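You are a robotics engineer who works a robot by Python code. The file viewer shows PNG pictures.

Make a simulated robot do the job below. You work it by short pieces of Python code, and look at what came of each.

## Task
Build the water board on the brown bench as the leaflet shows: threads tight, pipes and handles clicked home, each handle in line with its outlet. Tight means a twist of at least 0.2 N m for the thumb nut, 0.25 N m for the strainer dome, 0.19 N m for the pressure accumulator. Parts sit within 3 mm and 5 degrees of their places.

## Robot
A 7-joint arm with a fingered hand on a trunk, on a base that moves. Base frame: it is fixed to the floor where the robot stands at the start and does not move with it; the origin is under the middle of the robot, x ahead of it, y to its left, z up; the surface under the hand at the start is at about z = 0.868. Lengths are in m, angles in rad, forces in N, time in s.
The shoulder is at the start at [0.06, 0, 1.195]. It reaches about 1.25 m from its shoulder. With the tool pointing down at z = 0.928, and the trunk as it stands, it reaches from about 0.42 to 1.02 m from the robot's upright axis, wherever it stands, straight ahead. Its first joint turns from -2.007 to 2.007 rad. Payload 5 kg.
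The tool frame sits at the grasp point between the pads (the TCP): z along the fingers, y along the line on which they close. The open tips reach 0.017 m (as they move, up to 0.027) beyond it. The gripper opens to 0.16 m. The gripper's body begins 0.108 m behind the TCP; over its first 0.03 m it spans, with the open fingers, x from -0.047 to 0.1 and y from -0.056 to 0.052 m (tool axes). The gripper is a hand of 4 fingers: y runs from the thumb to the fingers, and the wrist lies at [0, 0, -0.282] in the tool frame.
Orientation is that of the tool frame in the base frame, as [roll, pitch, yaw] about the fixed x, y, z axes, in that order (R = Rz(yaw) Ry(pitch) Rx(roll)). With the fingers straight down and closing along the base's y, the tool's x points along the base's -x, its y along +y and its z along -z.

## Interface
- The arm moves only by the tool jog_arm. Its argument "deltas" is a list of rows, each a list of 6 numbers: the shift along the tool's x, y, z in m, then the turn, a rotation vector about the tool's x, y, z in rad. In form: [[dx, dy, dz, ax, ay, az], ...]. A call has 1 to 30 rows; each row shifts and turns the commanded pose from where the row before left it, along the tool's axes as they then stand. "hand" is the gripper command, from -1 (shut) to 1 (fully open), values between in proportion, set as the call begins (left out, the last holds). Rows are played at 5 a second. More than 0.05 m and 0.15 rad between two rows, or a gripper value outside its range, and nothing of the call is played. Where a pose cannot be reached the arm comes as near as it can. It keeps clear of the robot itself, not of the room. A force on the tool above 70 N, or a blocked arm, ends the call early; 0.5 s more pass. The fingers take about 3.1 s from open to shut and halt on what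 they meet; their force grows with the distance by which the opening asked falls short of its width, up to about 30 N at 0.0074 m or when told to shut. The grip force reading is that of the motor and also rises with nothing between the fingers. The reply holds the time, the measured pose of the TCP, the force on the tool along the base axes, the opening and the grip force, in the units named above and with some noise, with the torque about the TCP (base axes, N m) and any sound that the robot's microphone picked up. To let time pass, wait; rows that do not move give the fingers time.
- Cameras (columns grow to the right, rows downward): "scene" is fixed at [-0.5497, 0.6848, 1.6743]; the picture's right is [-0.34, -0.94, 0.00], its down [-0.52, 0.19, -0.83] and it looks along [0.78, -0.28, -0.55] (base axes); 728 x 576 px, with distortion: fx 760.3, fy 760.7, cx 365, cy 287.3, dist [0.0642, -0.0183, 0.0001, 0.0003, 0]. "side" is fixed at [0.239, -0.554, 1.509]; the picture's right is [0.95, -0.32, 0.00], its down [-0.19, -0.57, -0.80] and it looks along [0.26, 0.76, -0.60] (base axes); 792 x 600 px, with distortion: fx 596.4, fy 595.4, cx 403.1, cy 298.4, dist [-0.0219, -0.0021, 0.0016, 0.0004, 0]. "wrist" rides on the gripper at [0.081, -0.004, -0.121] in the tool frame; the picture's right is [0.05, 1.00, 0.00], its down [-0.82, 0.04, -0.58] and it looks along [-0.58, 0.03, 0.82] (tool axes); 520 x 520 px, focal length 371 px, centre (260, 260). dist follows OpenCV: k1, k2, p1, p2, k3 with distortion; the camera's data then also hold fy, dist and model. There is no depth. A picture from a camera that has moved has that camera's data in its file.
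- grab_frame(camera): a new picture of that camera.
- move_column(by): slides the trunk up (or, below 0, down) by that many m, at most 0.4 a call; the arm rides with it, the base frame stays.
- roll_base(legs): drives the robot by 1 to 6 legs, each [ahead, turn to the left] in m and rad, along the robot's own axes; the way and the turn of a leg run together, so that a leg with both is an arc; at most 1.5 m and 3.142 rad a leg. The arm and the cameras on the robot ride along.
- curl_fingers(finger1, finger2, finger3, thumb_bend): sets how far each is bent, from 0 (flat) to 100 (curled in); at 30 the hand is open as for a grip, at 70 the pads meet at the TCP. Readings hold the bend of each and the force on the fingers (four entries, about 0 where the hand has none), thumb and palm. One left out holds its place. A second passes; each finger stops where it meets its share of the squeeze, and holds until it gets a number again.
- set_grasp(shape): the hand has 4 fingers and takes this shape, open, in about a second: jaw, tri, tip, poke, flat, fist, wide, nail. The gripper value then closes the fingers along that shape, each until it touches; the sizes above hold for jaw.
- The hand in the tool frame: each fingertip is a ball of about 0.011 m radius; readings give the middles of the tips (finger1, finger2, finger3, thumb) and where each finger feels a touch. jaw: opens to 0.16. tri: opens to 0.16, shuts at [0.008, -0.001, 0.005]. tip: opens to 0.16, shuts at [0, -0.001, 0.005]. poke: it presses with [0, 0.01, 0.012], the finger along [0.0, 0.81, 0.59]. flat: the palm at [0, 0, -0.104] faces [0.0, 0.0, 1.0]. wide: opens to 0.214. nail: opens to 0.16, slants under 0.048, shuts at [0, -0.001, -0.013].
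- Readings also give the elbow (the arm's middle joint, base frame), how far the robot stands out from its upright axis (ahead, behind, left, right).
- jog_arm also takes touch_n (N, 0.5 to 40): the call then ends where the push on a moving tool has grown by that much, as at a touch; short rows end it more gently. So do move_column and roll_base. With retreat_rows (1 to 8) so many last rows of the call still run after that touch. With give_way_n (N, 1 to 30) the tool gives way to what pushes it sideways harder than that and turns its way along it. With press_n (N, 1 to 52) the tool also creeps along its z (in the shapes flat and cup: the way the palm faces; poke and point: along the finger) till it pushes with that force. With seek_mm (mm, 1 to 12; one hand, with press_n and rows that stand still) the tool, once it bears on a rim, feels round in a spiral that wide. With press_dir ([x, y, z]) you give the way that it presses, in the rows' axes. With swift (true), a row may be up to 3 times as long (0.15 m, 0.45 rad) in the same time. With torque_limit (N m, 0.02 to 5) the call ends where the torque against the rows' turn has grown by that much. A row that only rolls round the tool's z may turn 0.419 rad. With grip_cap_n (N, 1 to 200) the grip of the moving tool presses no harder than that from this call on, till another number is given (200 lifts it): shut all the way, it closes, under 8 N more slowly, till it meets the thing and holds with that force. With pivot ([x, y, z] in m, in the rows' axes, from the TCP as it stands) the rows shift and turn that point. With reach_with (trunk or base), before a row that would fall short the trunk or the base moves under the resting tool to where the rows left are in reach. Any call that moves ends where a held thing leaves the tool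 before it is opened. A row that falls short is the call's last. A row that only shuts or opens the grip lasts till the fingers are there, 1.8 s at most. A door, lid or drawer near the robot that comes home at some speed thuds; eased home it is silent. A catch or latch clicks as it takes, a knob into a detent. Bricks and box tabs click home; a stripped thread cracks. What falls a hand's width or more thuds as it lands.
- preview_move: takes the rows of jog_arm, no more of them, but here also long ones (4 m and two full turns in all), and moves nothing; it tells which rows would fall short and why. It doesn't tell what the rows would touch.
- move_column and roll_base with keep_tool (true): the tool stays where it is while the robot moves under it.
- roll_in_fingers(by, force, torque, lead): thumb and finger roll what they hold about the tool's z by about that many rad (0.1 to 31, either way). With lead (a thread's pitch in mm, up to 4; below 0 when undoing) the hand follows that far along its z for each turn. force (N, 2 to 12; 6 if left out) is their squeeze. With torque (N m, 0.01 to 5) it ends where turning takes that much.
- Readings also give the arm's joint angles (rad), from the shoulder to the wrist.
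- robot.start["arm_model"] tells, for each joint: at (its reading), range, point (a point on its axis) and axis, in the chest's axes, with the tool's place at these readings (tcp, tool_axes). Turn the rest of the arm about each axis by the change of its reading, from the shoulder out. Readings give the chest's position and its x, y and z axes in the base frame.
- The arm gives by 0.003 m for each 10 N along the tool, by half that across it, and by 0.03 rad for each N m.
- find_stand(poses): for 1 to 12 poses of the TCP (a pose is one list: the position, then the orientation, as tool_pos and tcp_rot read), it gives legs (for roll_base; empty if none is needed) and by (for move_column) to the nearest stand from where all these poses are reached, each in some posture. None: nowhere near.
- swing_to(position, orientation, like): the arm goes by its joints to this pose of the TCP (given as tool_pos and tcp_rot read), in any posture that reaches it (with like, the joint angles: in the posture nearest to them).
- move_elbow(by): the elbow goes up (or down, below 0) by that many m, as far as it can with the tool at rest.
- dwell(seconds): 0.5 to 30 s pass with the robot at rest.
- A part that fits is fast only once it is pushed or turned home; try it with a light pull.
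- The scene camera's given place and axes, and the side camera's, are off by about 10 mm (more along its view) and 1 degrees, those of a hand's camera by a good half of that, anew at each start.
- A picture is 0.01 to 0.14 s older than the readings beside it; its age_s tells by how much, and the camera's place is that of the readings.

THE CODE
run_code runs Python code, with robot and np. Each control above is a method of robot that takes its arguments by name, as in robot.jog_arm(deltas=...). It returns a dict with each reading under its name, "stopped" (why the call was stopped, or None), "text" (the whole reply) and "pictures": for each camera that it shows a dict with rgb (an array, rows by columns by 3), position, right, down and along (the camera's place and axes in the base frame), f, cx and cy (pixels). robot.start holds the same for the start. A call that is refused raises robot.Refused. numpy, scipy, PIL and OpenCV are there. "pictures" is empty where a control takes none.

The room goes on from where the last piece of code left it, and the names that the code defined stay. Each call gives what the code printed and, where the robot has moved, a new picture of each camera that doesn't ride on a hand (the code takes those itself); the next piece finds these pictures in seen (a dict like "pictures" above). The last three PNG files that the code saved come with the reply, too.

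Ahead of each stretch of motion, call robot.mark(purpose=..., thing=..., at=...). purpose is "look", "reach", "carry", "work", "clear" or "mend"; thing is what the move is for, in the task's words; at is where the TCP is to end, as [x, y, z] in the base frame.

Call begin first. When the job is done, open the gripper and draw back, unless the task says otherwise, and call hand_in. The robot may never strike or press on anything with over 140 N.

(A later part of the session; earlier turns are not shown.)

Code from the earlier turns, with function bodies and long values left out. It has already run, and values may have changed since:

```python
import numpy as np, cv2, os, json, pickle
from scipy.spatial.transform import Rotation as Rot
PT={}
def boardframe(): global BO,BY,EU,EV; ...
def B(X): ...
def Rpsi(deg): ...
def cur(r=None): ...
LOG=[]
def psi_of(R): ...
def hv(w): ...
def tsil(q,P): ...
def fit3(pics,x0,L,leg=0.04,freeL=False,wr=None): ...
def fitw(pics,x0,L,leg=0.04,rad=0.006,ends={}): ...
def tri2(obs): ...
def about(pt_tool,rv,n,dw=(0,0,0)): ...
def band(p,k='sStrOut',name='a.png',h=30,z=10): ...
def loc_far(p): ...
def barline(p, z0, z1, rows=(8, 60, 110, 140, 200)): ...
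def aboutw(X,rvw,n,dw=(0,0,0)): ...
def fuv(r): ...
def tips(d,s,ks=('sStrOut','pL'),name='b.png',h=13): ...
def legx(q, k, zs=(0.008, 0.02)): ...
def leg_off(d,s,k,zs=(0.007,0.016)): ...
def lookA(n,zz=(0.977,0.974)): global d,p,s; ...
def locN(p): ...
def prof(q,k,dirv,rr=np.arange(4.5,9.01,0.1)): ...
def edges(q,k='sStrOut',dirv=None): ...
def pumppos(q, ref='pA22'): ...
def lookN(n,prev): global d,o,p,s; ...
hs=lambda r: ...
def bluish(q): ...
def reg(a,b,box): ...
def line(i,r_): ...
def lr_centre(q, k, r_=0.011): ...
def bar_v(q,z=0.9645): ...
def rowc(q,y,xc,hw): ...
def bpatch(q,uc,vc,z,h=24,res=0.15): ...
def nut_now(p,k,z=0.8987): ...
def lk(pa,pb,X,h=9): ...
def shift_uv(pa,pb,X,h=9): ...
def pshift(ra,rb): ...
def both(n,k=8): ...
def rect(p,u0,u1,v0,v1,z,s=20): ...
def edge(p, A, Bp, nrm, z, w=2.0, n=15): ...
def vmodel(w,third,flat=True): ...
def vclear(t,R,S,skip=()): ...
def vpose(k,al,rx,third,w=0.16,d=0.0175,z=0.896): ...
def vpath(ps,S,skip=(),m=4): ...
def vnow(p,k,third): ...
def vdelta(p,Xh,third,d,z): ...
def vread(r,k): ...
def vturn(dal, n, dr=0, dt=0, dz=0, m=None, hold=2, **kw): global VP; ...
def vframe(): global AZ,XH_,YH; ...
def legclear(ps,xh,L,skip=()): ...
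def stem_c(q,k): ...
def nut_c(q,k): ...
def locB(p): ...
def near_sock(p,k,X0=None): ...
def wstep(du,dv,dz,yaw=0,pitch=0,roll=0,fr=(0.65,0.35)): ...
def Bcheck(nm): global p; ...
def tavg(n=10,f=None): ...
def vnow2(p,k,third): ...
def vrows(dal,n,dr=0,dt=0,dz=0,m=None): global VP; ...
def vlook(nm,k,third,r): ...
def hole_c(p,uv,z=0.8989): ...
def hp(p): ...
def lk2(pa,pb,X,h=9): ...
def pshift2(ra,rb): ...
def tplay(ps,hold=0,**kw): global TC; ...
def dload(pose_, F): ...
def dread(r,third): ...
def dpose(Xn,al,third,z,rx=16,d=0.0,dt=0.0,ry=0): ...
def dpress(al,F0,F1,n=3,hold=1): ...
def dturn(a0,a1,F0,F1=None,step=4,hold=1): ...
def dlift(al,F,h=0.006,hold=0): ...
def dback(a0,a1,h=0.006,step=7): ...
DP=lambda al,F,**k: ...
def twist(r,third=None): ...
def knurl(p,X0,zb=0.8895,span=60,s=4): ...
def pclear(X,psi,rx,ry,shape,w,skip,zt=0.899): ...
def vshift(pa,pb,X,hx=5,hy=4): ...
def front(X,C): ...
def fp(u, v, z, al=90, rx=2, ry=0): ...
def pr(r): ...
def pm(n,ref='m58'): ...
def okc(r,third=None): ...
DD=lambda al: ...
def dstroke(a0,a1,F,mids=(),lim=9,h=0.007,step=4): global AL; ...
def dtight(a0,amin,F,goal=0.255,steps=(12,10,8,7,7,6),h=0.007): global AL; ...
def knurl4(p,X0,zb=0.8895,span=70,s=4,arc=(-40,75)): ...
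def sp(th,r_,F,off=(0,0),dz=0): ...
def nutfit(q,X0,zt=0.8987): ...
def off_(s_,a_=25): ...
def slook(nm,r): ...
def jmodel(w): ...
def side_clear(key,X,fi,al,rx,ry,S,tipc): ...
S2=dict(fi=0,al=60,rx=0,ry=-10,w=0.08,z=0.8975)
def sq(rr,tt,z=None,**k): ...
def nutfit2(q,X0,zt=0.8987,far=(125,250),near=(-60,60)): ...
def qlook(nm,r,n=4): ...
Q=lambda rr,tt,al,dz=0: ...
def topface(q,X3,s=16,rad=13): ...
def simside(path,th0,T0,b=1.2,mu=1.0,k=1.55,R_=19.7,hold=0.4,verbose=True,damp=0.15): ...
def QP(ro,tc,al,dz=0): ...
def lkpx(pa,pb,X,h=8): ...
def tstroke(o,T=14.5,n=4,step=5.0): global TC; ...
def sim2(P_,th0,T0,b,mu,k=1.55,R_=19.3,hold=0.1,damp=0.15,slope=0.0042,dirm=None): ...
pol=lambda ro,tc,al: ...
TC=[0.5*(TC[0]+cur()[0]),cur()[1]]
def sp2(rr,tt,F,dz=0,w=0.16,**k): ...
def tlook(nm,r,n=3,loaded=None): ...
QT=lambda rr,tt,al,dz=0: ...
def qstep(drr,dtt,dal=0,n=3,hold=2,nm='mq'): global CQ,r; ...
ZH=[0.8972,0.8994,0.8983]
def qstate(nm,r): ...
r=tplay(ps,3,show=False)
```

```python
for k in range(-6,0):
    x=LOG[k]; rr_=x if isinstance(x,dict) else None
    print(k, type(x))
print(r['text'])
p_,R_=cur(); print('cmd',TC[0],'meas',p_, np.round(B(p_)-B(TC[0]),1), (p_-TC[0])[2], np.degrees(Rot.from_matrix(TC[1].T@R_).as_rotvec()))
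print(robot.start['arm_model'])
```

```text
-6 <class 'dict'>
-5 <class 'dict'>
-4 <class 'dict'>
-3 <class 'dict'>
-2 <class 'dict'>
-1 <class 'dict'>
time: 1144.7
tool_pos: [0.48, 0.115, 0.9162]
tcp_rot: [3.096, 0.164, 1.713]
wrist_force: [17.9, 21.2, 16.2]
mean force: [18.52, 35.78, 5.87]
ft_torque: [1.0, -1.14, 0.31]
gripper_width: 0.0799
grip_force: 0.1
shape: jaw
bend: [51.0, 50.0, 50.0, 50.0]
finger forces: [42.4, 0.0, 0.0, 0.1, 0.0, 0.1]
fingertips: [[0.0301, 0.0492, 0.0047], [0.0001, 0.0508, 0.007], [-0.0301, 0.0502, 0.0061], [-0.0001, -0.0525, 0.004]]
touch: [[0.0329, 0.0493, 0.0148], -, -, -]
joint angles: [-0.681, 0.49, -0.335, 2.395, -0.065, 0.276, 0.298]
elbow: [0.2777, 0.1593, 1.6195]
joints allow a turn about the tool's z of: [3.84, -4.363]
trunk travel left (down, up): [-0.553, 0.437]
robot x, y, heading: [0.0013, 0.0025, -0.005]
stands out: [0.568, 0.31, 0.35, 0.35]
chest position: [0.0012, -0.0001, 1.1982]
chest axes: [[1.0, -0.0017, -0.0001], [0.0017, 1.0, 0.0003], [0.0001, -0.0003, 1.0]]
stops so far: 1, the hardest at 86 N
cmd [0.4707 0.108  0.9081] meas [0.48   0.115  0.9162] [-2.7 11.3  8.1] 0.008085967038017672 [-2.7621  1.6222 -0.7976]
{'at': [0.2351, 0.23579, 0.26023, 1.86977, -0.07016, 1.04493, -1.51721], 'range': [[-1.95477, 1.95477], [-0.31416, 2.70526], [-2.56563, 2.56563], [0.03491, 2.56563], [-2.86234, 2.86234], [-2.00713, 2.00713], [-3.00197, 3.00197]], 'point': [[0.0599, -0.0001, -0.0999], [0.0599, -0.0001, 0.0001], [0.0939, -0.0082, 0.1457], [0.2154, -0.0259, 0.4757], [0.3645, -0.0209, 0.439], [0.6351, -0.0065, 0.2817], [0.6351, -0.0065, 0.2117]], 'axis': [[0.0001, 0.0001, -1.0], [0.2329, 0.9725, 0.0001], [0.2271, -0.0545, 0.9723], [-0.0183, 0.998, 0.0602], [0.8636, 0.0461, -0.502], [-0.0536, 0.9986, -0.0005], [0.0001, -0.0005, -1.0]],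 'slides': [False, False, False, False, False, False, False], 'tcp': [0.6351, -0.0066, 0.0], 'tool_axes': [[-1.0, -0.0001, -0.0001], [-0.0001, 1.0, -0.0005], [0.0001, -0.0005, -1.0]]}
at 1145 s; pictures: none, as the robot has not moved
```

```python
def line2(i,r_):
    R_=Rot.from_euler('xyz',r_['tcp_rot']).as_matrix(); t=np.array(r_['tool_pos']); F=np.array(r_.get('mean force',r_['wrist_force'])); ff=r_['finger forces']
    j=int(np.argmax(ff[:4])); c=t+R_@np.array(r_['fingertips'][j]); b=B(c)
    k=min(['stNL','stNR','stFL','stFR'],key=lambda k:np.linalg.norm(PT[k][:2]-c[:2])); X=np.r_[PT[k][:2],0.895]; d=B(c)-B(X)
    tw=(np.array(r_['ft_torque'])-np.cross(X-t,F))[2]
    e=np.degrees(Rot.from_matrix(Rpsi(psi_of(R_)).T@R_).as_rotvec())
    return '%d t%.0f %s %s w%.0f al%.0f rx%.0f ry%.0f f%d th%.0f r%.1f z%.4f F(%.0f,%.0f,%.0f) tw%.2f ff%s'%(i,r_['time'],k[2:],r_.get('shape','')[:3],r_['gripper_width']*1000,(psi_of(R_)+156.7+180)%360-180,e[0],e[1],j,np.degrees(np.arctan2(d[1],d[0])),np.hypot(*d[:2]),c[2],F@EU,F@EV,F[2],tw,[int(x) for x in ff[:4]])
for i,x in enumerate(LOG):
    try:
        if max(x['finger forces'][:4])>7:
            s=line2(i,x)
            if s.split()[2] in('NL','NR') and float(s.split(' r')[3].split()[0])<45: print(s)
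    except Exception as e: pass
```

```text
ff[11, 9, 9, 0]
112 t374 NL tip w22 al-120 rx0 ry0 f1 th-121 r21.4 z0.9021 F(-1,-2,-0) tw0.03 ff[0, 7, 0, 0]
129 t426 NL tip w16 al-104 rx-1 ry10 f1 th-104 r15.7 z0.9004 F(-0,-0,1) tw0.01 ff[0, 19, 0, 0]
130 t428 NL tip w17 al-120 rx-0 ry10 f1 th-121 r15.8 z0.9003 F(2,-1,3) tw0.16 ff[0, 21, 0, 0]
132 t432 NL tip w13 al-103 rx-0 ry11 f1 th-105 r14.9 z0.8990 F(0,1,3) tw-0.01 ff[0, 21, 0, 0]
133 t434 NL tip w13 al-120 rx-0 ry11 f1 th-120 r14.6 z0.8988 F(2,-0,2) tw0.14 ff[0, 22, 0, 0]
135 t438 NL tip w15 al-103 rx-0 ry11 f1 th-107 r15.4 z0.8996 F(0,1,0) tw-0.12 ff[0, 20, 0, 0]
136 t440 NL tip w13 al-120 rx0 ry11 f1 th-124 r14.1 z0.9051 F(1,-2,18) tw0.19 ff[0, 19, 0, 0]
138 t444 NL tip w15 al-103 rx-0 ry11 f1 th-98 r15.9 z0.8991 F(0,-0,0) tw-0.15 ff[0, 21, 0, 0]
139 t446 NL tip w14 al-120 rx-1 ry10 f1 th-117 r15.3 z0.8997 F(1,2,3) tw0.14 ff[0, 21, 0, 0]
141 t450 NL tip w18 al-98 rx-1 ry20 f1 th-96 r17.0 z0.9021 F(0,0,1) tw-0.02 ff[0, 13, 0, 0]
142 t452 NL tip w15 al-111 rx-0 ry12 f1 th-107 r14.5 z0.9061 F(1,-1,13) tw0.01 ff[0, 10, 0, 0]
144 t456 NL tip w14 al-107 rx-1 ry2 f1 th-109 r15.1 z0.8982 F(-0,0,3) tw-0.06 ff[0, 16, 0, 0]
145 t457 NL tip w14 al-113 rx-1 ry2 f1 th-115 r15.2 z0.8984 F(1,-0,0) tw0.11 ff[0, 15, 0, 0]
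146 t458 NL tip w14 al-118 rx-1 ry2 f1 th-122 r15.2 z0.8983 F(1,-1,1) tw0.01 ff[0, 15, 0, 0]
147 t460 NL tip w16 al-123 rx-1 ry2 f1 th-130 r15.3 z0.8993 F(-0,-0,0) tw0.00 ff[0, 15, 0, 0]
149 t464 NL tip w16 al-108 rx-1 ry2 f1 th-108 r16.2 z0.8989 F(0,-0,1) tw-0.09 ff[0, 15, 0, 0]
150 t465 NL tip w16 al-122 rx-1 ry2 f1 th-125 r15.7 z0.8995 F(0,-0,1) tw0.14 ff[0, 14, 0, 0]
152 t470 NL tip w21 al-108 rx-1 ry3 f1 th-110 r18.6 z0.9015 F(-0,-0,0) tw-0.09 ff[0, 15, 0, 0]
153 t471 NL tip w20 al-122 rx-1 ry2 f1 th-123 r18.4 z0.9023 F(1,-1,6) tw0.11 ff[0, 14, 0, 0]
155 t475 NL tip w20 al-111 rx-1 ry2 f1 th-107 r18.5 z0.9021 F(-0,1,0) tw-0.15 ff[0, 24, 0, 0]
156 t476 NL tip w17 al-123 rx-0 ry2 f1 th-129 r14.2 z0.9071 F(-2,-4,16) tw0.16 ff[0, 29, 0, 0]
160 t486 NL tip w160 al177 rx8 ry0 f1 th-132 r18.9 z0.8953 F(-2,-11,0) tw0.02 ff[0, 10, 0, 0]
161 t487 NL tip w160 al176 rx8 ry0 f1 th171 r19.7 z0.8984 F(-10,-7,1) tw0.16 ff[0, 13, 0, 0]
162 t489 NL tip w160 al177 rx7 ry0 f1 th174 r18.9 z0.9004 F(-20,-8,1) tw0.16 ff[0, 23, 0, 0]
163 t490 NL tip w160 al177 rx7 ry0 f1 th167 r18.7 z0.8995 F(-27,-11,1) tw0.23 ff[0, 28, 0, 0]
164 t491 NL tip w160 al177 rx7 ry0 f1 th167 r19.4 z0.8989 F(-30,-11,0) tw0.20 ff[0, 30, 0, 0]
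173 t510 NR tip w20 al-76 rx0 ry-0 f1 th-69 r20.9 z0.9006 F(1,-1,4) tw0.03 ff[0, 7, 0, 0]
265 t761 NL jaw w5 al89 rx1 ry-0 f2 th-104 r38.7 z0.9716 F(5,-0,6) tw0.32 ff[6, 8, 8, 0]
266 t762 NL jaw w5 al89 rx1 ry-0 f2 th-104 r39.2 z0.9715 F(1,1,6) tw0.11 ff[6, 8, 8, 0]
267 t764 NL jaw w5 al89 rx1 ry-0 f2 th-107 r39.5 z0.9696 F(-2,-1,4) tw0.03 ff[7, 8, 9, 0]
276 t779 NL jaw w6 al89 rx1 ry3 f1 th-95 r35.6 z0.9685 F(0,1,0) tw-0.12 ff[9, 10, 5, 0]
277 t781 NL jaw w6 al89 rx1 ry-1 f1 th-101 r34.2 z0.9744 F(4,1,1) tw0.02 ff[9, 11, 6, 0]
278 t782 NL jaw w5 al88 rx1 ry-0 f1 th-96 r36.4 z0.9729 F(0,1,1) tw0.05 ff[5, 10, 5, 0]
279 t784 NL jaw w5 al82 rx1 ry-2 f1 th-95 r34.9 z0.9721 F(0,1,-0) tw0.02 ff[5, 10, 5, 0]
280 t786 NL jaw w5 al82 rx0 ry-5 f1 th-97 r34.3 z0.9739 F(-1,1,0) tw-0.01 ff[5, 11, 4, 0]
335 t875 NR jaw w159 al28 rx13 ry-0 f0 th73 r19.3 z0.8988 F(15,9,-2) tw-0.05 ff[10, 9, 0, 0]
336 t877 NR jaw w160 al50 rx12 ry-1 f1 th-9 r20.4 z0.8977 F(24,14,-1) tw-0.12 ff[20, 22, 0, 0]
342 t888 NL jaw w160 al87 rx15 ry0 f2 th39 r20.9 z0.8981 F(1,13,-2) tw-0.02 ff[0, 8, 9, 0]
343 t890 NL jaw w160 al110 rx14 ry-1 f1 th152 r19.4 z0.9007 F(-0,22,-2) tw0.08 ff[0, 15, 13, 0]
344 t892 NL jaw w159 al146 rx15 ry1 f1 th-113 r17.7 z0.8967 F(-1,1,5) tw0.10 ff[2, 17, 6, 0]
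392 t978 NL jaw w160 al110 rx14 ry-0 f1 th156 r18.9 z0.8966 F(-10,15,-1) tw0.01 ff[0, 12, 9, 0]
393 t980 NL jaw w160 al84 rx14 ry0 f1 th128 r19.9 z0.8965 F(-1,21,0) tw-0.01 ff[0, 14, 10, 0]
395 t986 NL jaw w160 al102 rx14 ry-0 f1 th165 r16.2 z0.8954 F(-8,8,0) tw-0.18 ff[0, 12, 9, 0]
398 t995 NL jaw w159 al120 rx15 ry-0 f2 th27 r15.4 z0.9102 F(2,-1,11) tw-0.03 ff[0, 2, 8, 0]
399 t996 NL jaw w160 al120 rx16 ry-0 f1 th180 r16.5 z0.9070 F(-1,-3,16) tw0.01 ff[0, 13, 2, 0]
400 t999 NL jaw w160 al87 rx17 ry2 f2 th37 r19.3 z0.9036 F(1,7,7) tw-0.03 ff[0, 5, 8, 0]
403 t1003 NL jaw w160 al108 rx4 ry1 f2 th21 r16.7 z0.9096 F(-0,-6,16) tw-0.00 ff[0, 2, 13, 0]
404 t1006 NL jaw w160 al80 rx5 ry1 f2 th-6 r15.7 z0.9081 F(-0,1,13) tw-0.04 ff[0, 5, 8, 0]
405 t1008 NL jaw w160 al52 rx5 ry1 f2 th-29 r16.2 z0.9075 F(-0,1,13) tw0.01 ff[0, 3, 10, 0]
407 t1012 NL jaw w160 al108 rx5 ry1 f1 th-160 r14.0 z0.9087 F(2,-3,14) tw0.15 ff[0, 10, 2, 0]
408 t1013 NL jaw w160 al80 rx5 ry1 f1 th164 r13.4 z0.9100 F(1,-3,14) tw0.01 ff[0, 9, 4, 0]
411 t1020 NL jaw w160 al108 rx5 ry1 f2 th30 r15.0 z0.9090 F(1,-4,14) tw0.01 ff[0, 6, 7, 0]
413 t1024 NL jaw w160 al50 rx4 ry1 f2 th-26 r15.6 z0.9083 F(1,1,12) tw0.02 ff[0, 5, 8, 0]
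416 t1032 NL jaw w160 al50 rx4 ry1 f1 th126 r15.2 z0.9073 F(0,0,13) tw0.01 ff[0, 7, 6, 0]
421 t1043 NL jaw w160 al100 rx4 ry0 f1 th175 r14.7 z0.9075 F(0,-3,15) tw0.01 ff[0, 8, 5, 0]
431 t1061 NR jaw w160 al76 rx1 ry-1 f1 th-3 r15.2 z0.9086 F(0,2,7) tw0.04 ff[1, 7, 0, 0]
433 t1064 NR jaw w160 al126 rx1 ry0 f1 th49 r14.9 z0.9076 F(3,-5,16) tw-0.03 ff[4, 10, 0, 0]
434 t1067 NR jaw w160 al102 rx1 ry-0 f1 th34 r14.0 z0.9070 F(-1,-1,14) tw0.01 ff[3, 10, 0, 0]
435 t1069 NR jaw w160 al76 rx1 ry-0 f1 th8 r16.5 z0.9054 F(-1,6,12) tw0.02 ff[5, 9, 0, 0]
438 t1074 NR jaw w160 al126 rx1 ry-1 f1 th41 r13.3 z0.9062 F(1,-3,11) tw0.01 ff[2, 8, 0, 0]
439 t1076 NR jaw w160 al101 rx1 ry-2 f1 th33 r12.0 z0.9073 F(-2,0,9) tw0.03 ff[1, 9, 0, 0]
440 t1078 NR jaw w160 al76 rx1 ry-2 f1 th5 r15.0 z0.9077 F(-1,5,10) tw0.11 ff[1, 10, 0, 0]
442 t1083 NR jaw w160 al126 rx1 ry-1 f1 th63 r15.0 z0.9049 F(-0,-5,26) tw-0.13 ff[12, 16, 0, 0]
443 t1085 NR jaw w160 al115 rx1 ry-1 f1 th57 r16.2 z0.9067 F(-5,-1,25) tw0.06 ff[12, 18, 0, 0]
444 t1086 NR jaw w160 al105 rx1 ry-1 f1 th48 r16.5 z0.9059 F(-5,3,25) tw0.13 ff[10, 22, 0, 0]
445 t1088 NR jaw w160 al97 rx1 ry-1 f1 th35 r15.2 z0.9048 F(-4,6,26) tw0.18 ff[8, 23, 0, 0]
446 t1089 NR jaw w160 al90 rx1 ry-1 f1 th27 r15.7 z0.9069 F(-3,8,26) tw0.10 ff[7, 22, 0, 0]
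447 t1091 NR jaw w159 al82 rx3 ry-1 f1 th-52 r23.1 z0.8947 F(4,3,18) tw0.12 ff[11, 13, 0, 0]
450 t1095 NR jaw w160 al80 rx5 ry-6 f0 th107 r12.6 z0.9059 F(0,-4,17) tw0.02 ff[18, 0, 0, 0]
451 t1097 NR jaw w160 al80 rx6 ry-6 f0 th127 r7.1 z0.9089 F(-1,-2,10) tw-0.06 ff[9, 0, 0, 0]
452 t1098 NR jaw w160 al80 rx5 ry-6 f0 th110 r8.1 z0.9079 F(-5,-6,29) tw0.05 ff[30, 0, 0, 0]
453 t1099 NR jaw w160 al81 rx5 ry-5 f0 th82 r11.9 z0.9072 F(-8,-6,35) tw0.11 ff[34, 0, 0, 0]
456 t1106 NR jaw w81 al62 rx0 ry-11 f0 th63 r21.3 z0.8995 F(3,5,1) tw-0.08 ff[7, 0, 0, 0]
457 t1107 NR jaw w82 al62 rx-0 ry-11 f0 th59 r20.5 z0.8982 F(9,16,3) tw-0.03 ff[20, 0, 0, 0]
458 t1109 NR jaw w82 al60 rx-0 ry-11 f0 th49 r19.8 z0.8984 F(13,25,-1) tw0.05 ff[27, 0, 0, 0]
459 t1112 NR jaw w80 al72 rx-0 ry-10 f0 th109 r19.5 z0.8990 F(-4,26,0) tw0.00 ff[26, 0, 0, 0]
460 t1115 NR jaw w74 al61 rx3 ry-12 f0 th-107 r19.3 z0.9081 F(-9,-35,-6) tw0.04 ff[34, 0, 0, 0]
462 t1120 NR jaw w83 al64 rx-0 ry-11 f0 th71 r20.3 z0.8983 F(1,15,0) tw-0.02 ff[19, 0, 0, 0]
463 t1121 NR jaw w82 al63 rx-0 ry-11 f0 th70 r17.8 z0.8971 F(5,25,-2) tw0.04 ff[28, 0, 0, 0]
469 t1134 NR jaw w82 al71 rx-1 ry-11 f0 th91 r20.1 z0.8986 F(-10,22,-1) tw0.08 ff[23, 0, 0, 0]
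470 t1136 NR jaw w82 al71 rx-1 ry-11 f0 th91 r17.6 z0.8989 F(-9,31,-2) tw0.02 ff[31, 0, 0, 0]
471 t1137 NR jaw w82 al70 rx-1 ry-11 f0 th67 r18.9 z0.8993 F(1,30,-1) tw0.17 ff[28, 0, 0, 0]
472 t1140 NR jaw w81 al75 rx-1 ry-11 f0 th119 r18.6 z0.8991 F(-14,24,-0) tw0.01 ff[27, 0, 0, 0]
473 t1142 NR jaw w80 al76 rx-1 ry-10 f0 th118 r18.8 z0.9003 F(-23,25,-1) tw0.07 ff[32, 0, 0, 0]
474 t1143 NR jaw w81 al76 rx-1 ry-10 f0 th118 r17.4 z0.9003 F(-27,30,-1) tw0.08 ff[38, 0, 0, 0]
475 t1145 NR jaw w80 al75 rx-3 ry-9 f0 th81 r10.1 z0.9089 F(-26,31,6) tw-0.32 ff[42, 0, 0, 0]
at 1145 s; pictures: none, as the robot has not moved
```

```python
for i in list(range(334,346))+list(range(391,398)):
    x=LOG[i]; print(line2(i,x),(x['stopped'] or '')[:60]); print('     tips',np.round(np.array(x['fingertips'][:3])*1000,1).tolist(),'touch',[None if t is None else np.round(np.array(t)*1000).tolist() for t in (x.get('touch') or [])], x['finger forces'])
```

```text
334 t874 NR jaw w159 al28 rx13 ry-0 f1 th-13 r20.9 z0.8983 F(5,2,-0) tw-0.01 ff[3, 3, 0, 0] 
     tips [[30.2, 92.0, 5.3], [0.4, 92.9, 4.5], [-29.5, 91.2, 6.3]] touch [[24.0, 86.0, 6.0], [7.0, 87.0, 5.0], None, None] [3.2, 3.4, 0.0, 0.1, 0.0, 0.0]
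335 t875 NR jaw w159 al28 rx13 ry-0 f0 th73 r19.3 z0.8988 F(15,9,-2) tw-0.05 ff[10, 9, 0, 0] 
     tips [[29.2, 94.0, 4.7], [0.2, 94.1, 4.5], [-29.5, 91.2, 6.3]] touch [[26.0, 88.0, 5.0], [6.0, 89.0, 5.0], None, None] [10.4, 9.6, 0.0, 0.1, 0.0, 0.0]
336 t877 NR jaw w160 al50 rx12 ry-1 f1 th-9 r20.4 z0.8977 F(24,14,-1) tw-0.12 ff[20, 22, 0, 0] 
     tips [[29.2, 94.0, 4.7], [-0.1, 89.1, 6.8], [-29.5, 91.2, 6.3]] touch [[25.0, 90.0, 4.0], [6.0, 86.0, 7.0], None, None] [20.0, 22.3, 0.0, 0.1, 0.0, 0.0]
337 t880 NR jaw w159 al95 rx14 ry-1 f1 th46 r20.6 z0.8991 F(-2,10,2) tw-0.01 ff[0, 5, 0, 0] 
     tips [[30.4, 67.3, 13.5], [-0.1, 98.1, 3.0], [-29.5, 91.2, 6.3]] touch [None, [6.0, 92.0, 4.0], None, None] [0.0, 5.7, 0.0, 0.1, 0.0, 0.0]
338 t882 NL jaw w159 al89 rx14 ry-0 f0 th37 r44.0 z0.9578 F(1,0,-0) tw0.08 ff[0, 0, 0, 0] 
     tips [[29.9, 91.5, 6.0], [-0.1, 90.8, 6.6], [-29.5, 91.2, 6.3]] touch [] [0.1, 0.1, 0.1, 0.0, 0.1, 0.0]
339 t883 NL jaw w159 al89 rx12 ry-0 f0 th38 r44.6 z0.9532 F(-0,-0,10) tw0.00 ff[0, 0, 0, 0] 
     tips [[29.9, 91.5, 6.0], [-0.6, 91.7, 5.5], [-29.5, 91.2, 6.3]] touch [] [0.1, 0.1, 0.0, 0.0, 0.0, 0.0]
340 t885 NL jaw w159 al86 rx15 ry0 f1 th122 r27.6 z0.9092 F(-0,1,0) tw-0.03 ff[0, 0, 0, 0] 
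     tips [[29.9, 91.5, 6.0], [-0.1, 91.1, 7.7], [-29.5, 91.2, 6.3]] touch [] [0.0, 0.1, 0.1, 0.0, 0.0, 0.0]
341 t886 NL jaw w159 al86 rx15 ry0 f2 th49 r25.8 z0.8973 F(-0,1,-1) tw0.03 ff[0, 0, 0, 0] 
     tips [[29.9, 91.5, 6.0], [-0.1, 91.1, 7.7], [-29.5, 91.2, 6.3]] touch [] [0.0, 0.0, 0.1, 0.0, 0.1, 0.0]
342 t888 NL jaw w160 al87 rx15 ry0 f2 th39 r20.9 z0.8981 F(1,13,-2) tw-0.02 ff[0, 8, 9, 0] 
     tips [[29.9, 91.5, 6.0], [0.3, 95.3, 4.5], [-30.3, 95.4, 3.9]] touch [None, [-7.0, 90.0, 6.0], [-26.0, 91.0, 5.0], None] [0.0, 8.9, 9.2, 0.0, 0.0, 0.0]
343 t890 NL jaw w160 al110 rx14 ry-1 f1 th152 r19.4 z0.9007 F(-0,22,-2) tw0.08 ff[0, 15, 13, 0] 
     tips [[29.9, 91.5, 6.0], [0.0, 92.8, 4.8], [-29.8, 88.8, 7.8]] touch [None, [-3.0, 87.0, 7.0], [-24.0, 84.0, 8.0], None] [0.1, 15.6, 13.1, 0.0, 0.0, 0.0]
344 t892 NL jaw w159 al146 rx15 ry1 f1 th-113 r17.7 z0.8967 F(-1,1,5) tw0.10 ff[2, 17, 6, 0] 
     tips [[29.9, 91.5, 6.0], [0.1, 81.2, 8.7], [-30.1, 95.2, 4.6]] touch [[37.0, 67.0, -57.0], [-6.0, 86.0, 9.0], [-26.0, 91.0, 4.0], None] [2.6, 17.6, 6.8, 0.1, 0.0, 0.0]
345 t894 FL jaw w160 al146 rx15 ry-0 f2 th-88 r34.4 z0.9741 F(-0,-0,-0) tw-0.04 ff[0, 0, 0, 0] 
     tips [[29.9, 91.5, 6.0], [0.3, 90.8, 6.3], [-29.7, 90.9, 6.2]] touch [] [0.0, 0.0, 0.1, 0.1, 0.0, 0.1]
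391 t975 NL jaw w160 al133 rx14 ry-0 f1 th174 r19.7 z0.8971 F(-6,7,-1) tw0.02 ff[0, 6, 3, 0] 
     tips [[29.7, 90.9, 6.1], [0.5, 96.9, 3.6], [-29.6, 94.0, 5.4]] touch [None, [-5.0, 90.0, 4.0], [-24.0, 90.0, 5.0], None] [0.2, 6.0, 3.4, 0.1, 0.0, 0.0]
392 t978 NL jaw w160 al110 rx14 ry-0 f1 th156 r18.9 z0.8966 F(-10,15,-1) tw0.01 ff[0, 12, 9, 0] 
     tips [[29.7, 90.9, 6.1], [0.2, 90.8, 5.9], [-29.6, 92.6, 6.1]] touch [None, [-6.0, 86.0, 6.0], [-25.0, 86.0, 6.0], None] [0.0, 12.5, 9.1, 0.0, 0.0, 0.1]
393 t980 NL jaw w160 al84 rx14 ry0 f1 th128 r19.9 z0.8965 F(-1,21,0) tw-0.01 ff[0, 14, 10, 0] 
     tips [[29.7, 90.9, 6.1], [0.2, 90.8, 5.9], [-29.8, 90.3, 7.0]] touch [None, [-5.0, 86.0, 7.0], [-25.0, 85.0, 5.0], None] [0.0, 14.2, 10.4, 0.1, 0.0, 0.0]
394 t983 NL jaw w160 al133 rx15 ry-0 f1 th176 r17.3 z0.8963 F(-3,3,0) tw-0.01 ff[0, 4, 1, 0] 
     tips [[29.7, 90.9, 6.1], [0.0, 96.8, 3.7], [-29.8, 91.4, 5.9]] touch [None, [-3.0, 92.0, 3.0], [-25.0, 88.0, 5.0], None] [0.0, 4.2, 1.8, 0.0, 0.1, 0.0]
395 t986 NL jaw w160 al102 rx14 ry-0 f1 th165 r16.2 z0.8954 F(-8,8,0) tw-0.18 ff[0, 12, 9, 0] 
     tips [[29.7, 90.9, 6.1], [0.0, 90.5, 7.1], [-29.8, 91.4, 5.9]] touch [None, [-3.0, 88.0, 5.0], [-25.0, 90.0, 5.0], None] [0.0, 12.6, 9.8, 0.0, 0.0, 0.1]
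396 t990 NL jaw w160 al100 rx15 ry0 f2 th12 r20.0 z0.8976 F(2,-10,8) tw-0.01 ff[0, 0, 0, 0] 
     tips [[29.7, 90.9, 6.1], [0.1, 76.0, 12.1], [-30.2, 92.2, 5.5]] touch [] [0.0, 0.0, 0.1, 0.0, 0.0, 0.0]
397 t992 NL jaw w160 al101 rx15 ry-0 f0 th-179 r39.5 z0.9222 F(-0,0,0) tw0.02 ff[0, 0, 0, 0] 
     tips [[29.7, 90.9, 6.1], [0.2, 91.4, 6.0], [-29.9, 90.4, 6.7]] touch [] [0.1, 0.1, 0.0, 0.0, 0.1, 0.0]
at 1145 s; pictures: none, as the robot has not moved
```

```python
robot.mark(purpose='mend',thing='near-right thumb nut',at=[float(x) for x in QT(13,15,74,-2.5)[0]])
p_,R_=cur(); t0_,R0_=TC
ps=[]
tgt=p_+np.array([0,0,0.004])
for k in range(1,7): ps.append((t0_+(tgt-t0_)*k/6,R0_))
ps.append((tgt+np.array([0,0,0.005]),R0_))
a_=ps[-1][0]; b_=QT(20,17,74,18)[0]
for k in range(1,4): ps.append((a_+(b_-a_)*k/3,R0_))
for dz in (12,6,1,-2.0): ps.append(QT(20,17,74,dz))
S_,tipc=jmodel(0.08)
print([vclear(t,R,S_,('stNR','plate'))[:2] for t,R in ps[5:]])
r=tplay(ps,1,show=False,hand=hv(0.08)); pr(r); print(r['fingertips'])
o=qlook('m99',r); print(line2(0,r))
```

```text
[(8.3, 'acc'), (8.3, 'acc'), (9.3, 'acc'), (10.6, 'acc'), (8.6, 'pR'), (8.6, 'pR'), (8.6, 'pR'), (8.6, 'pR'), (8.6, 'pR')]
Fu 2.6 Fv -0.6 Fz 7.3 [0.3, 0.0, 0.1, 0.1, 0.0, 0.0] [[0.0369, 0.052, 0.0177], None, None, None] None
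[[0.03, 0.0514, 0.0063], [0.0001, 0.0508, 0.007], [-0.0301, 0.0502, 0.0061], [-0.0001, -0.0525, 0.004]]
tip angle 109 r 27.7 z 0.8979 y 51.4 | N -1.4 Ft -2.3 Fz 7.3 twist(F) -0.028 twist(T) -0.102 [66.6 22.4] 0.12
0 t1148 NR jaw w80 al74 rx-1 ry-11 f0 th106 r28.5 z0.8987 F(3,-1,7) tw-0.11 ff[0, 0, 0, 0]
at 1148 s; pictures: scene, side, b.png, a.png
```

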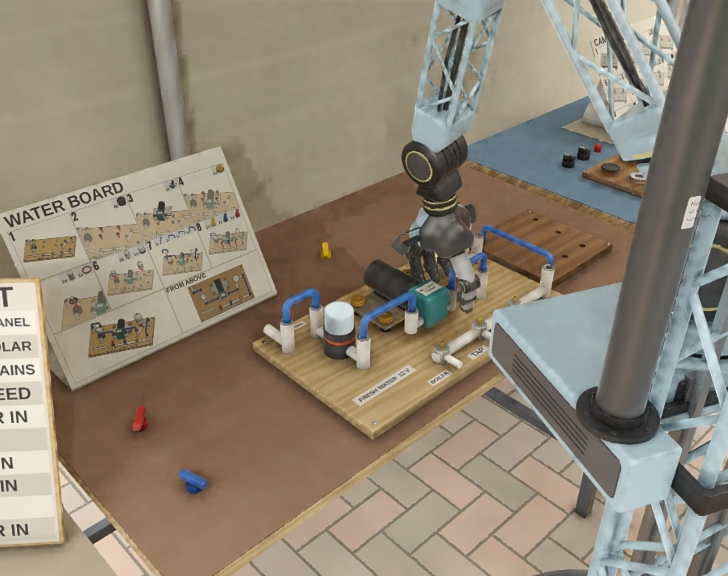

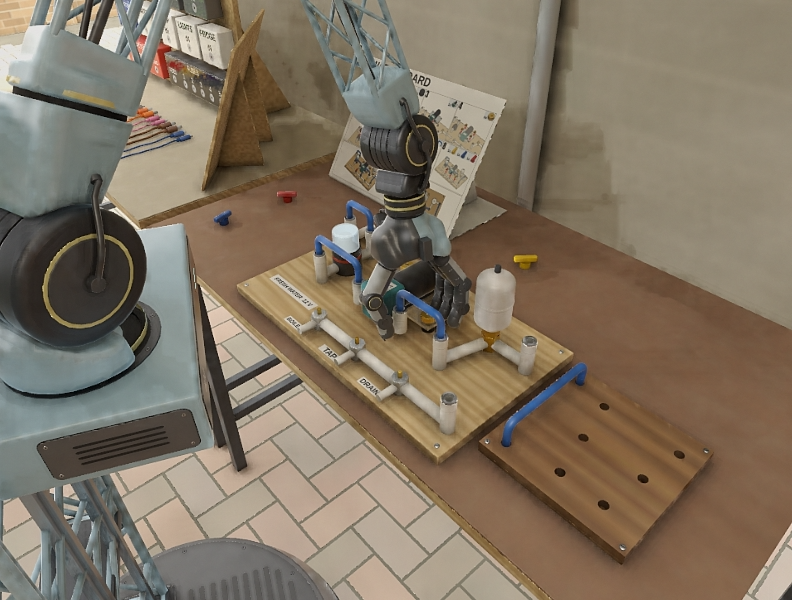

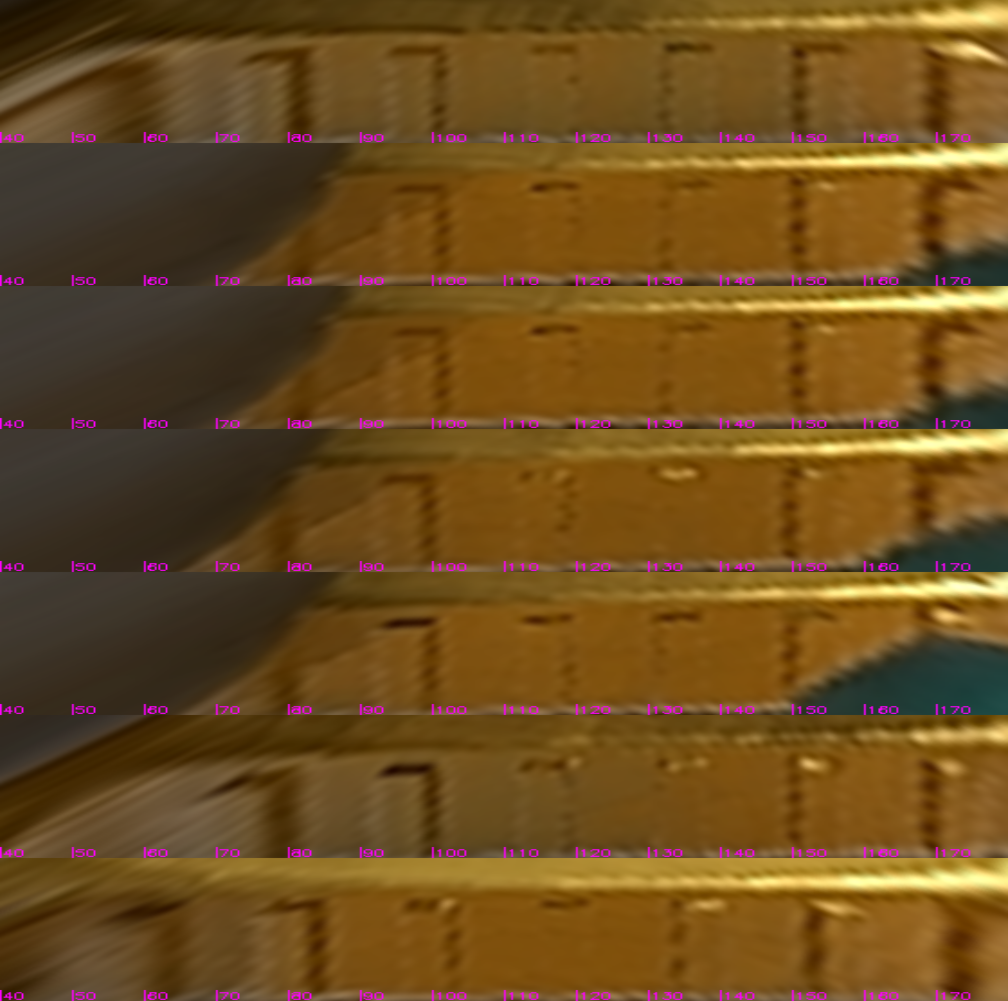

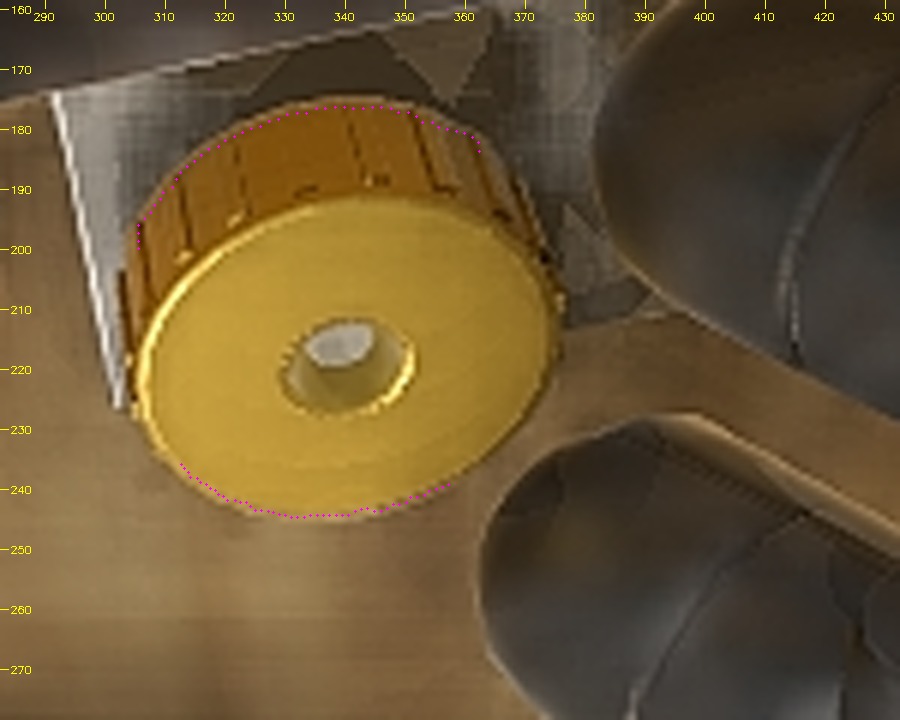

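```python
robot.mark(purpose='work',thing='near-right thumb nut',at=[float(x) for x in QT(0,2,74,-2.5)[0]])
ps=[QT(16,18,74,-1.0),QT(12.5,17,74,-1.0),QT(10,14.5,74,-1.5),QT(7.5,11.5,74,-2),QT(5,8.5,74,-2),QT(2.5,5.5,74,-2.5),QT(0.5,3,74,-2.5)]
r=tplay(ps,3,show=False); pr(r); print(r['fingertips'],r['wrist_force']); S2['z']=0.8965-0.0025; CQ=np.array([0.5,3,74.]); ZH[:]=[0.8985]*5
o=qstate('m100',r); print(line2(0,r))
```

```text
Fu -12.5 Fv 17.4 Fz 3.8 [23.1, 3.7, 0.0, 0.0, 0.0, 0.0] [[0.0264, 0.0538, 0.0073], [0.0068, 0.0458, 0.0089], None, None] None
[[0.0299, 0.0581, 0.0062], [-0.0002, 0.0498, 0.0066], [-0.0301, 0.0502, 0.0061], [-0.0001, -0.0525, 0.004]] [14.4, 19.3, 3.6]
tip angle 107 r 19.5 z 0.8974 y 58.1 | N 20.2 Ft 7.0 Fz 3.8 twist(F) 0.085 twist(T) 0.119 [65.7 22.6] 0.28
=> th 109.2 r 19.6 M 21.4 dir 126 delta 17  twist: T 0.103  cyl 0.075  poly 0.076 px [379.4 211.3] 1150.3
0 t1150 NR jaw w83 al75 rx-1 ry-11 f0 th109 r18.4 z0.8981 F(-13,17,4) tw0.10 ff[23, 3, 0, 0]
at 1150 s; pictures: scene, side, b.png, a.png
```

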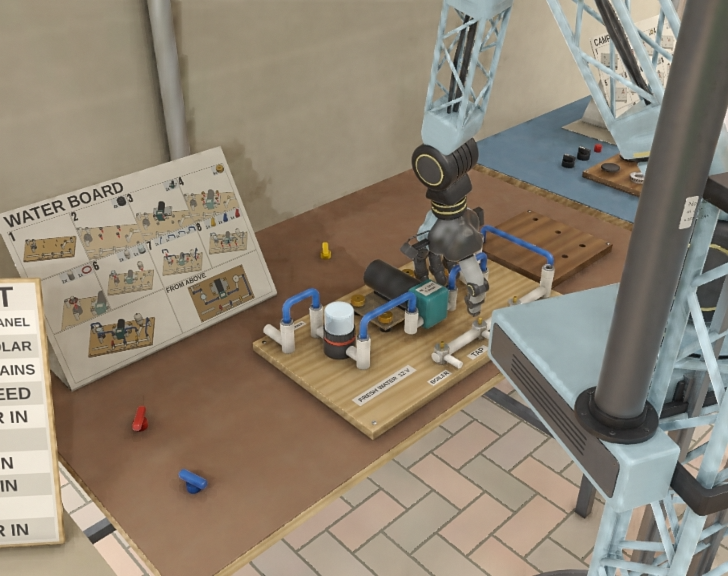

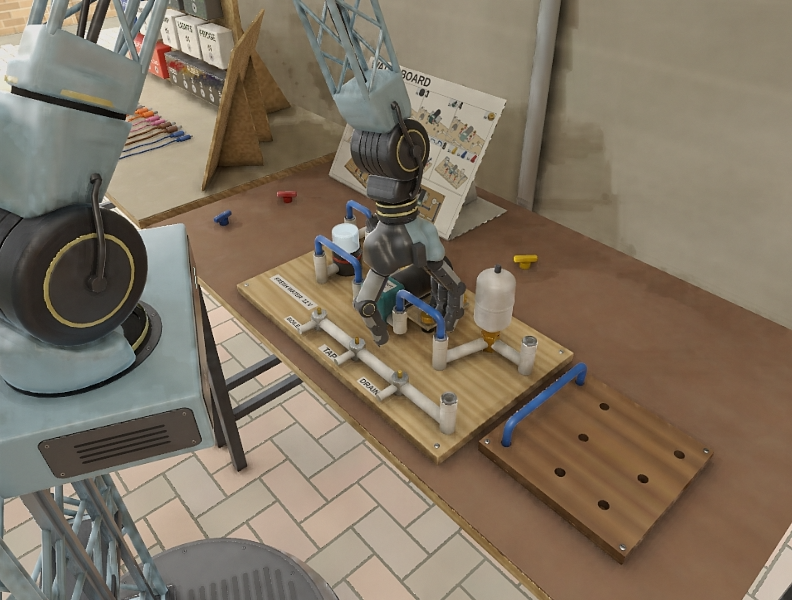

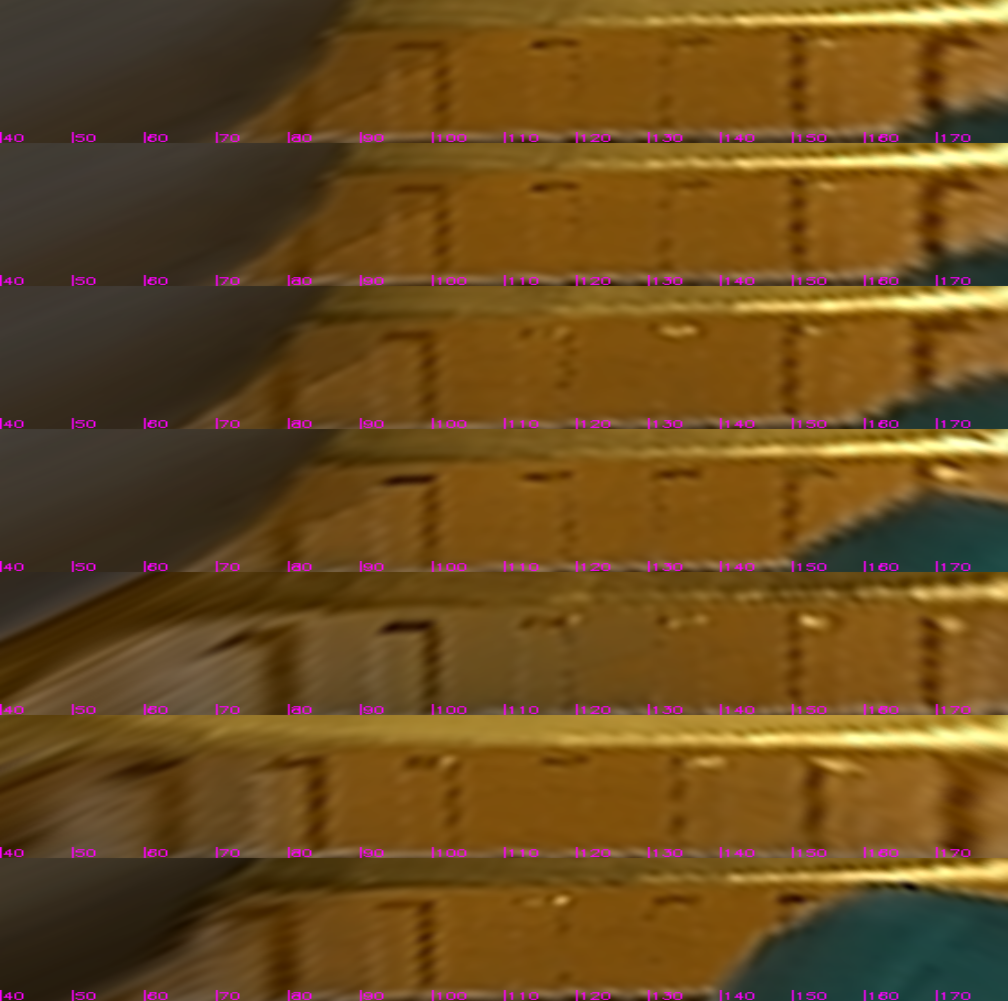

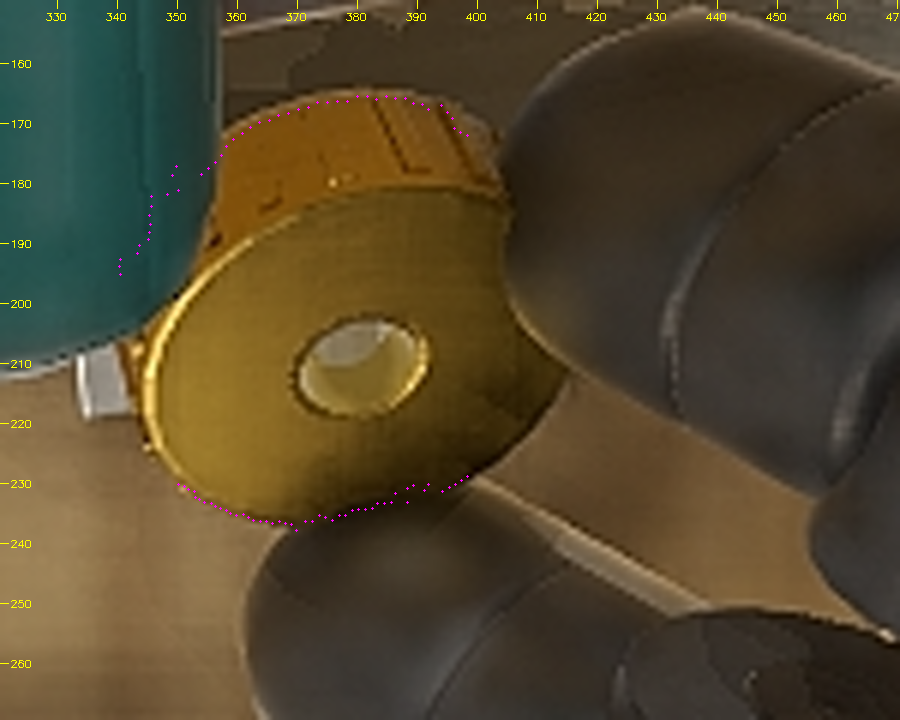

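```python
o=qstep(0,-3,0,n=4,hold=4,nm='m101'); print(r['fingertips'][0],r['wrist_force']); print(line2(0,r))
```

```text
Fu -17.5 Fv 28.5 Fz 1.7 [34.5, 0.0, 0.0, 0.0, 0.1, 0.0] [[0.0263, 0.0486, 0.0069], None, None, None] None
[ 0.5  0.  74. ]
tip angle 109 r 18.6 z 0.8977 y 53.8 | N 32.6 Ft 7.2 Fz 1.7 twist(F) 0.088 twist(T) 0.060 [67.  21.3] 0.25
=> th 109.9 r 18.6 M 33.4 dir 122 delta 12  twist: T 0.048  cyl 0.082  poly 0.057 px [371. 211.] 1152.4
[0.0303, 0.0538, 0.0058] [20.8, 29.0, 0.7]
0 t1152 NR jaw w81 al76 rx-1 ry-10 f0 th110 r18.9 z0.8985 F(-18,28,2) tw0.05 ff[34, 0, 0, 0]
at 1152 s; pictures: scene, side, b.png, a.png
```

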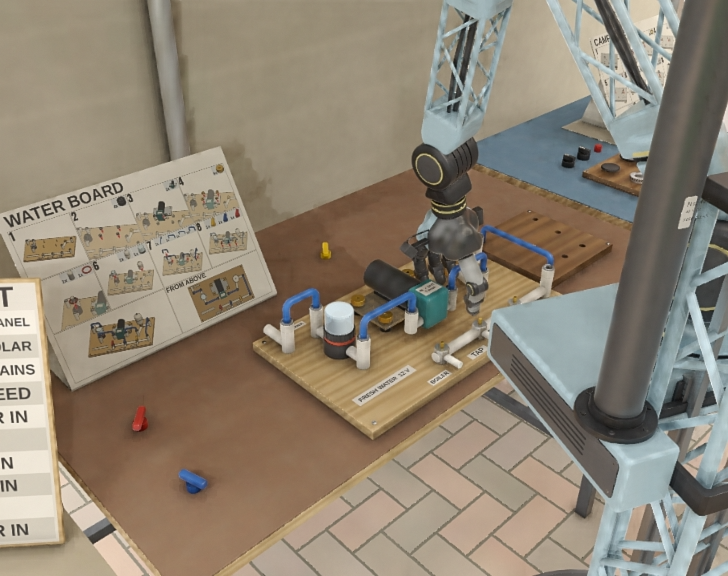

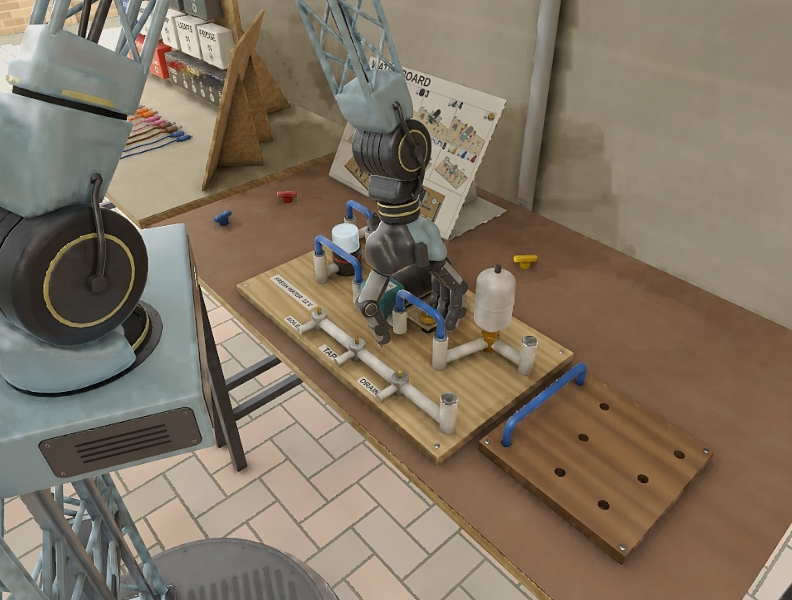

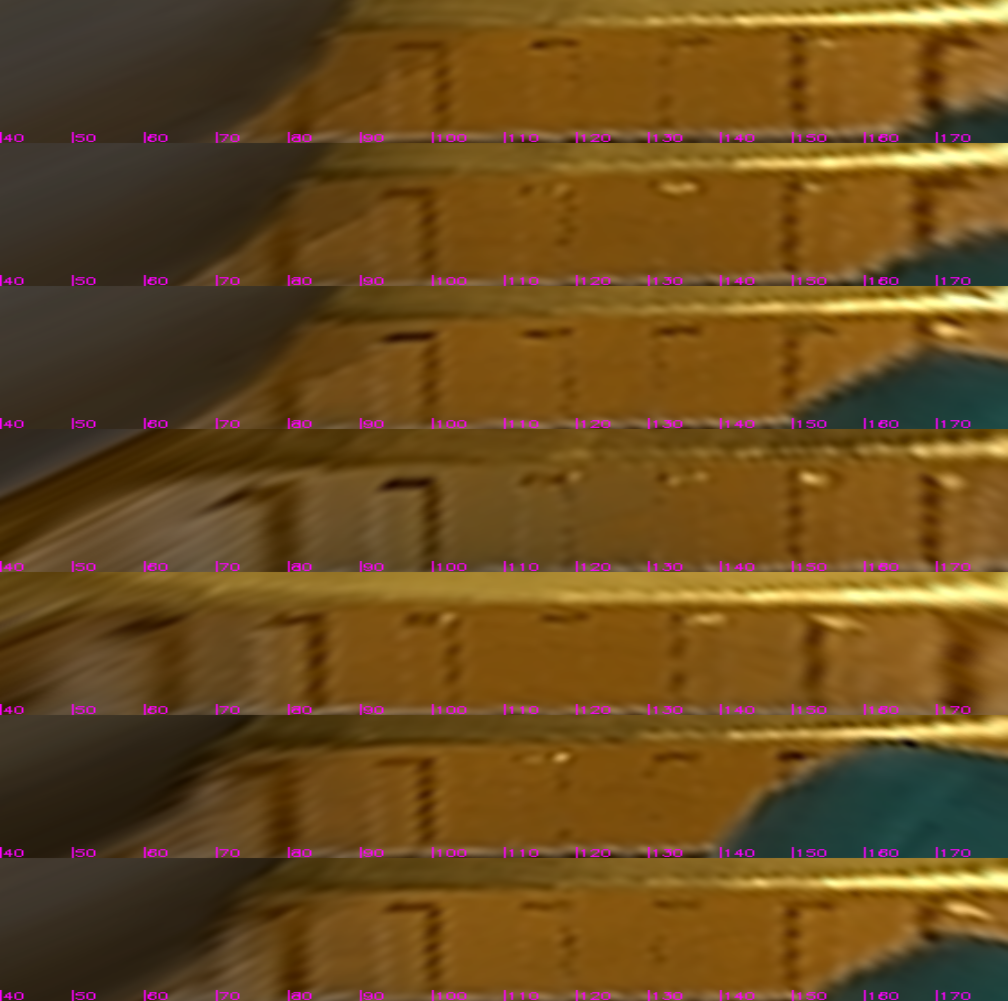

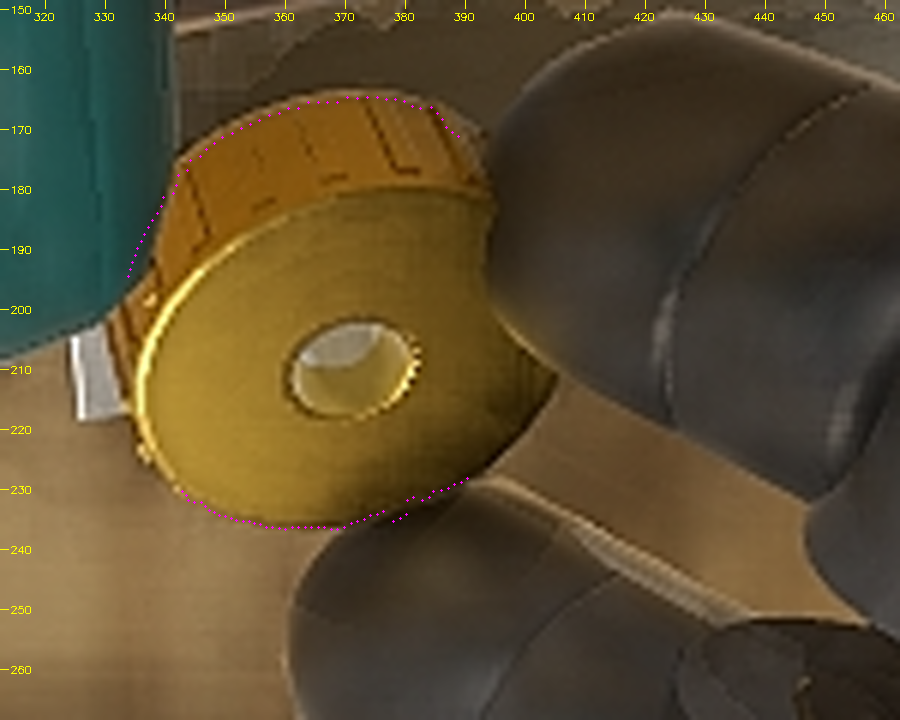

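```python
def qstep2(drr,dtt,dal=0,dz=0,n=3,hold=3,nm='mq'):
    global CQ,r
    ps=[QT(*(CQ+np.array([drr,dtt,dal])*np.array([min(1,1.5*k/n),k/n,k/n])),dz=dz*min(1,1.5*k/n)) for k in range(1,n+1)]; CQ=CQ+[drr,dtt,dal]; S2['z']+=dz/1000
    r=tplay(ps,hold,show=False); pr(r); print(CQ,S2['z']); o=qstate(nm,r); print(r['fingertips'][S2['fi']],r['wrist_force']); print(line2(0,r)); return o
o=qstep2(-0.7,-3.5,0,-1.2,n=4,hold=3,nm='m102')
```

```text
Fu -22.9 Fv 35.0 Fz 1.0 [41.8, 0.0, 0.0, 0.0, 0.1, 0.0] [[0.0261, 0.0497, 0.0067], None, None, None] None
[-0.2 -3.5 74. ] 0.8928
tip angle 109 r 19.0 z 0.8981 y 53.8 | N 40.5 Ft 10.3 Fz 1.0 twist(F) 0.126 twist(T) 0.172 [67.1 22.5] 0.19
=> th 108.2 r 18.9 M 41.8 dir 123 delta 15  twist: T 0.177  cyl 0.132  poly 0.119 px [369.4 210.3] 1153.9
[0.0303, 0.0538, 0.0058] [22.5, 35.5, 0.4]
0 t1154 NR jaw w81 al76 rx-1 ry-10 f0 th108 r18.8 z0.8983 F(-23,35,1) tw0.19 ff[41, 0, 0, 0]
at 1154 s; pictures: scene, side, b.png, a.png
```

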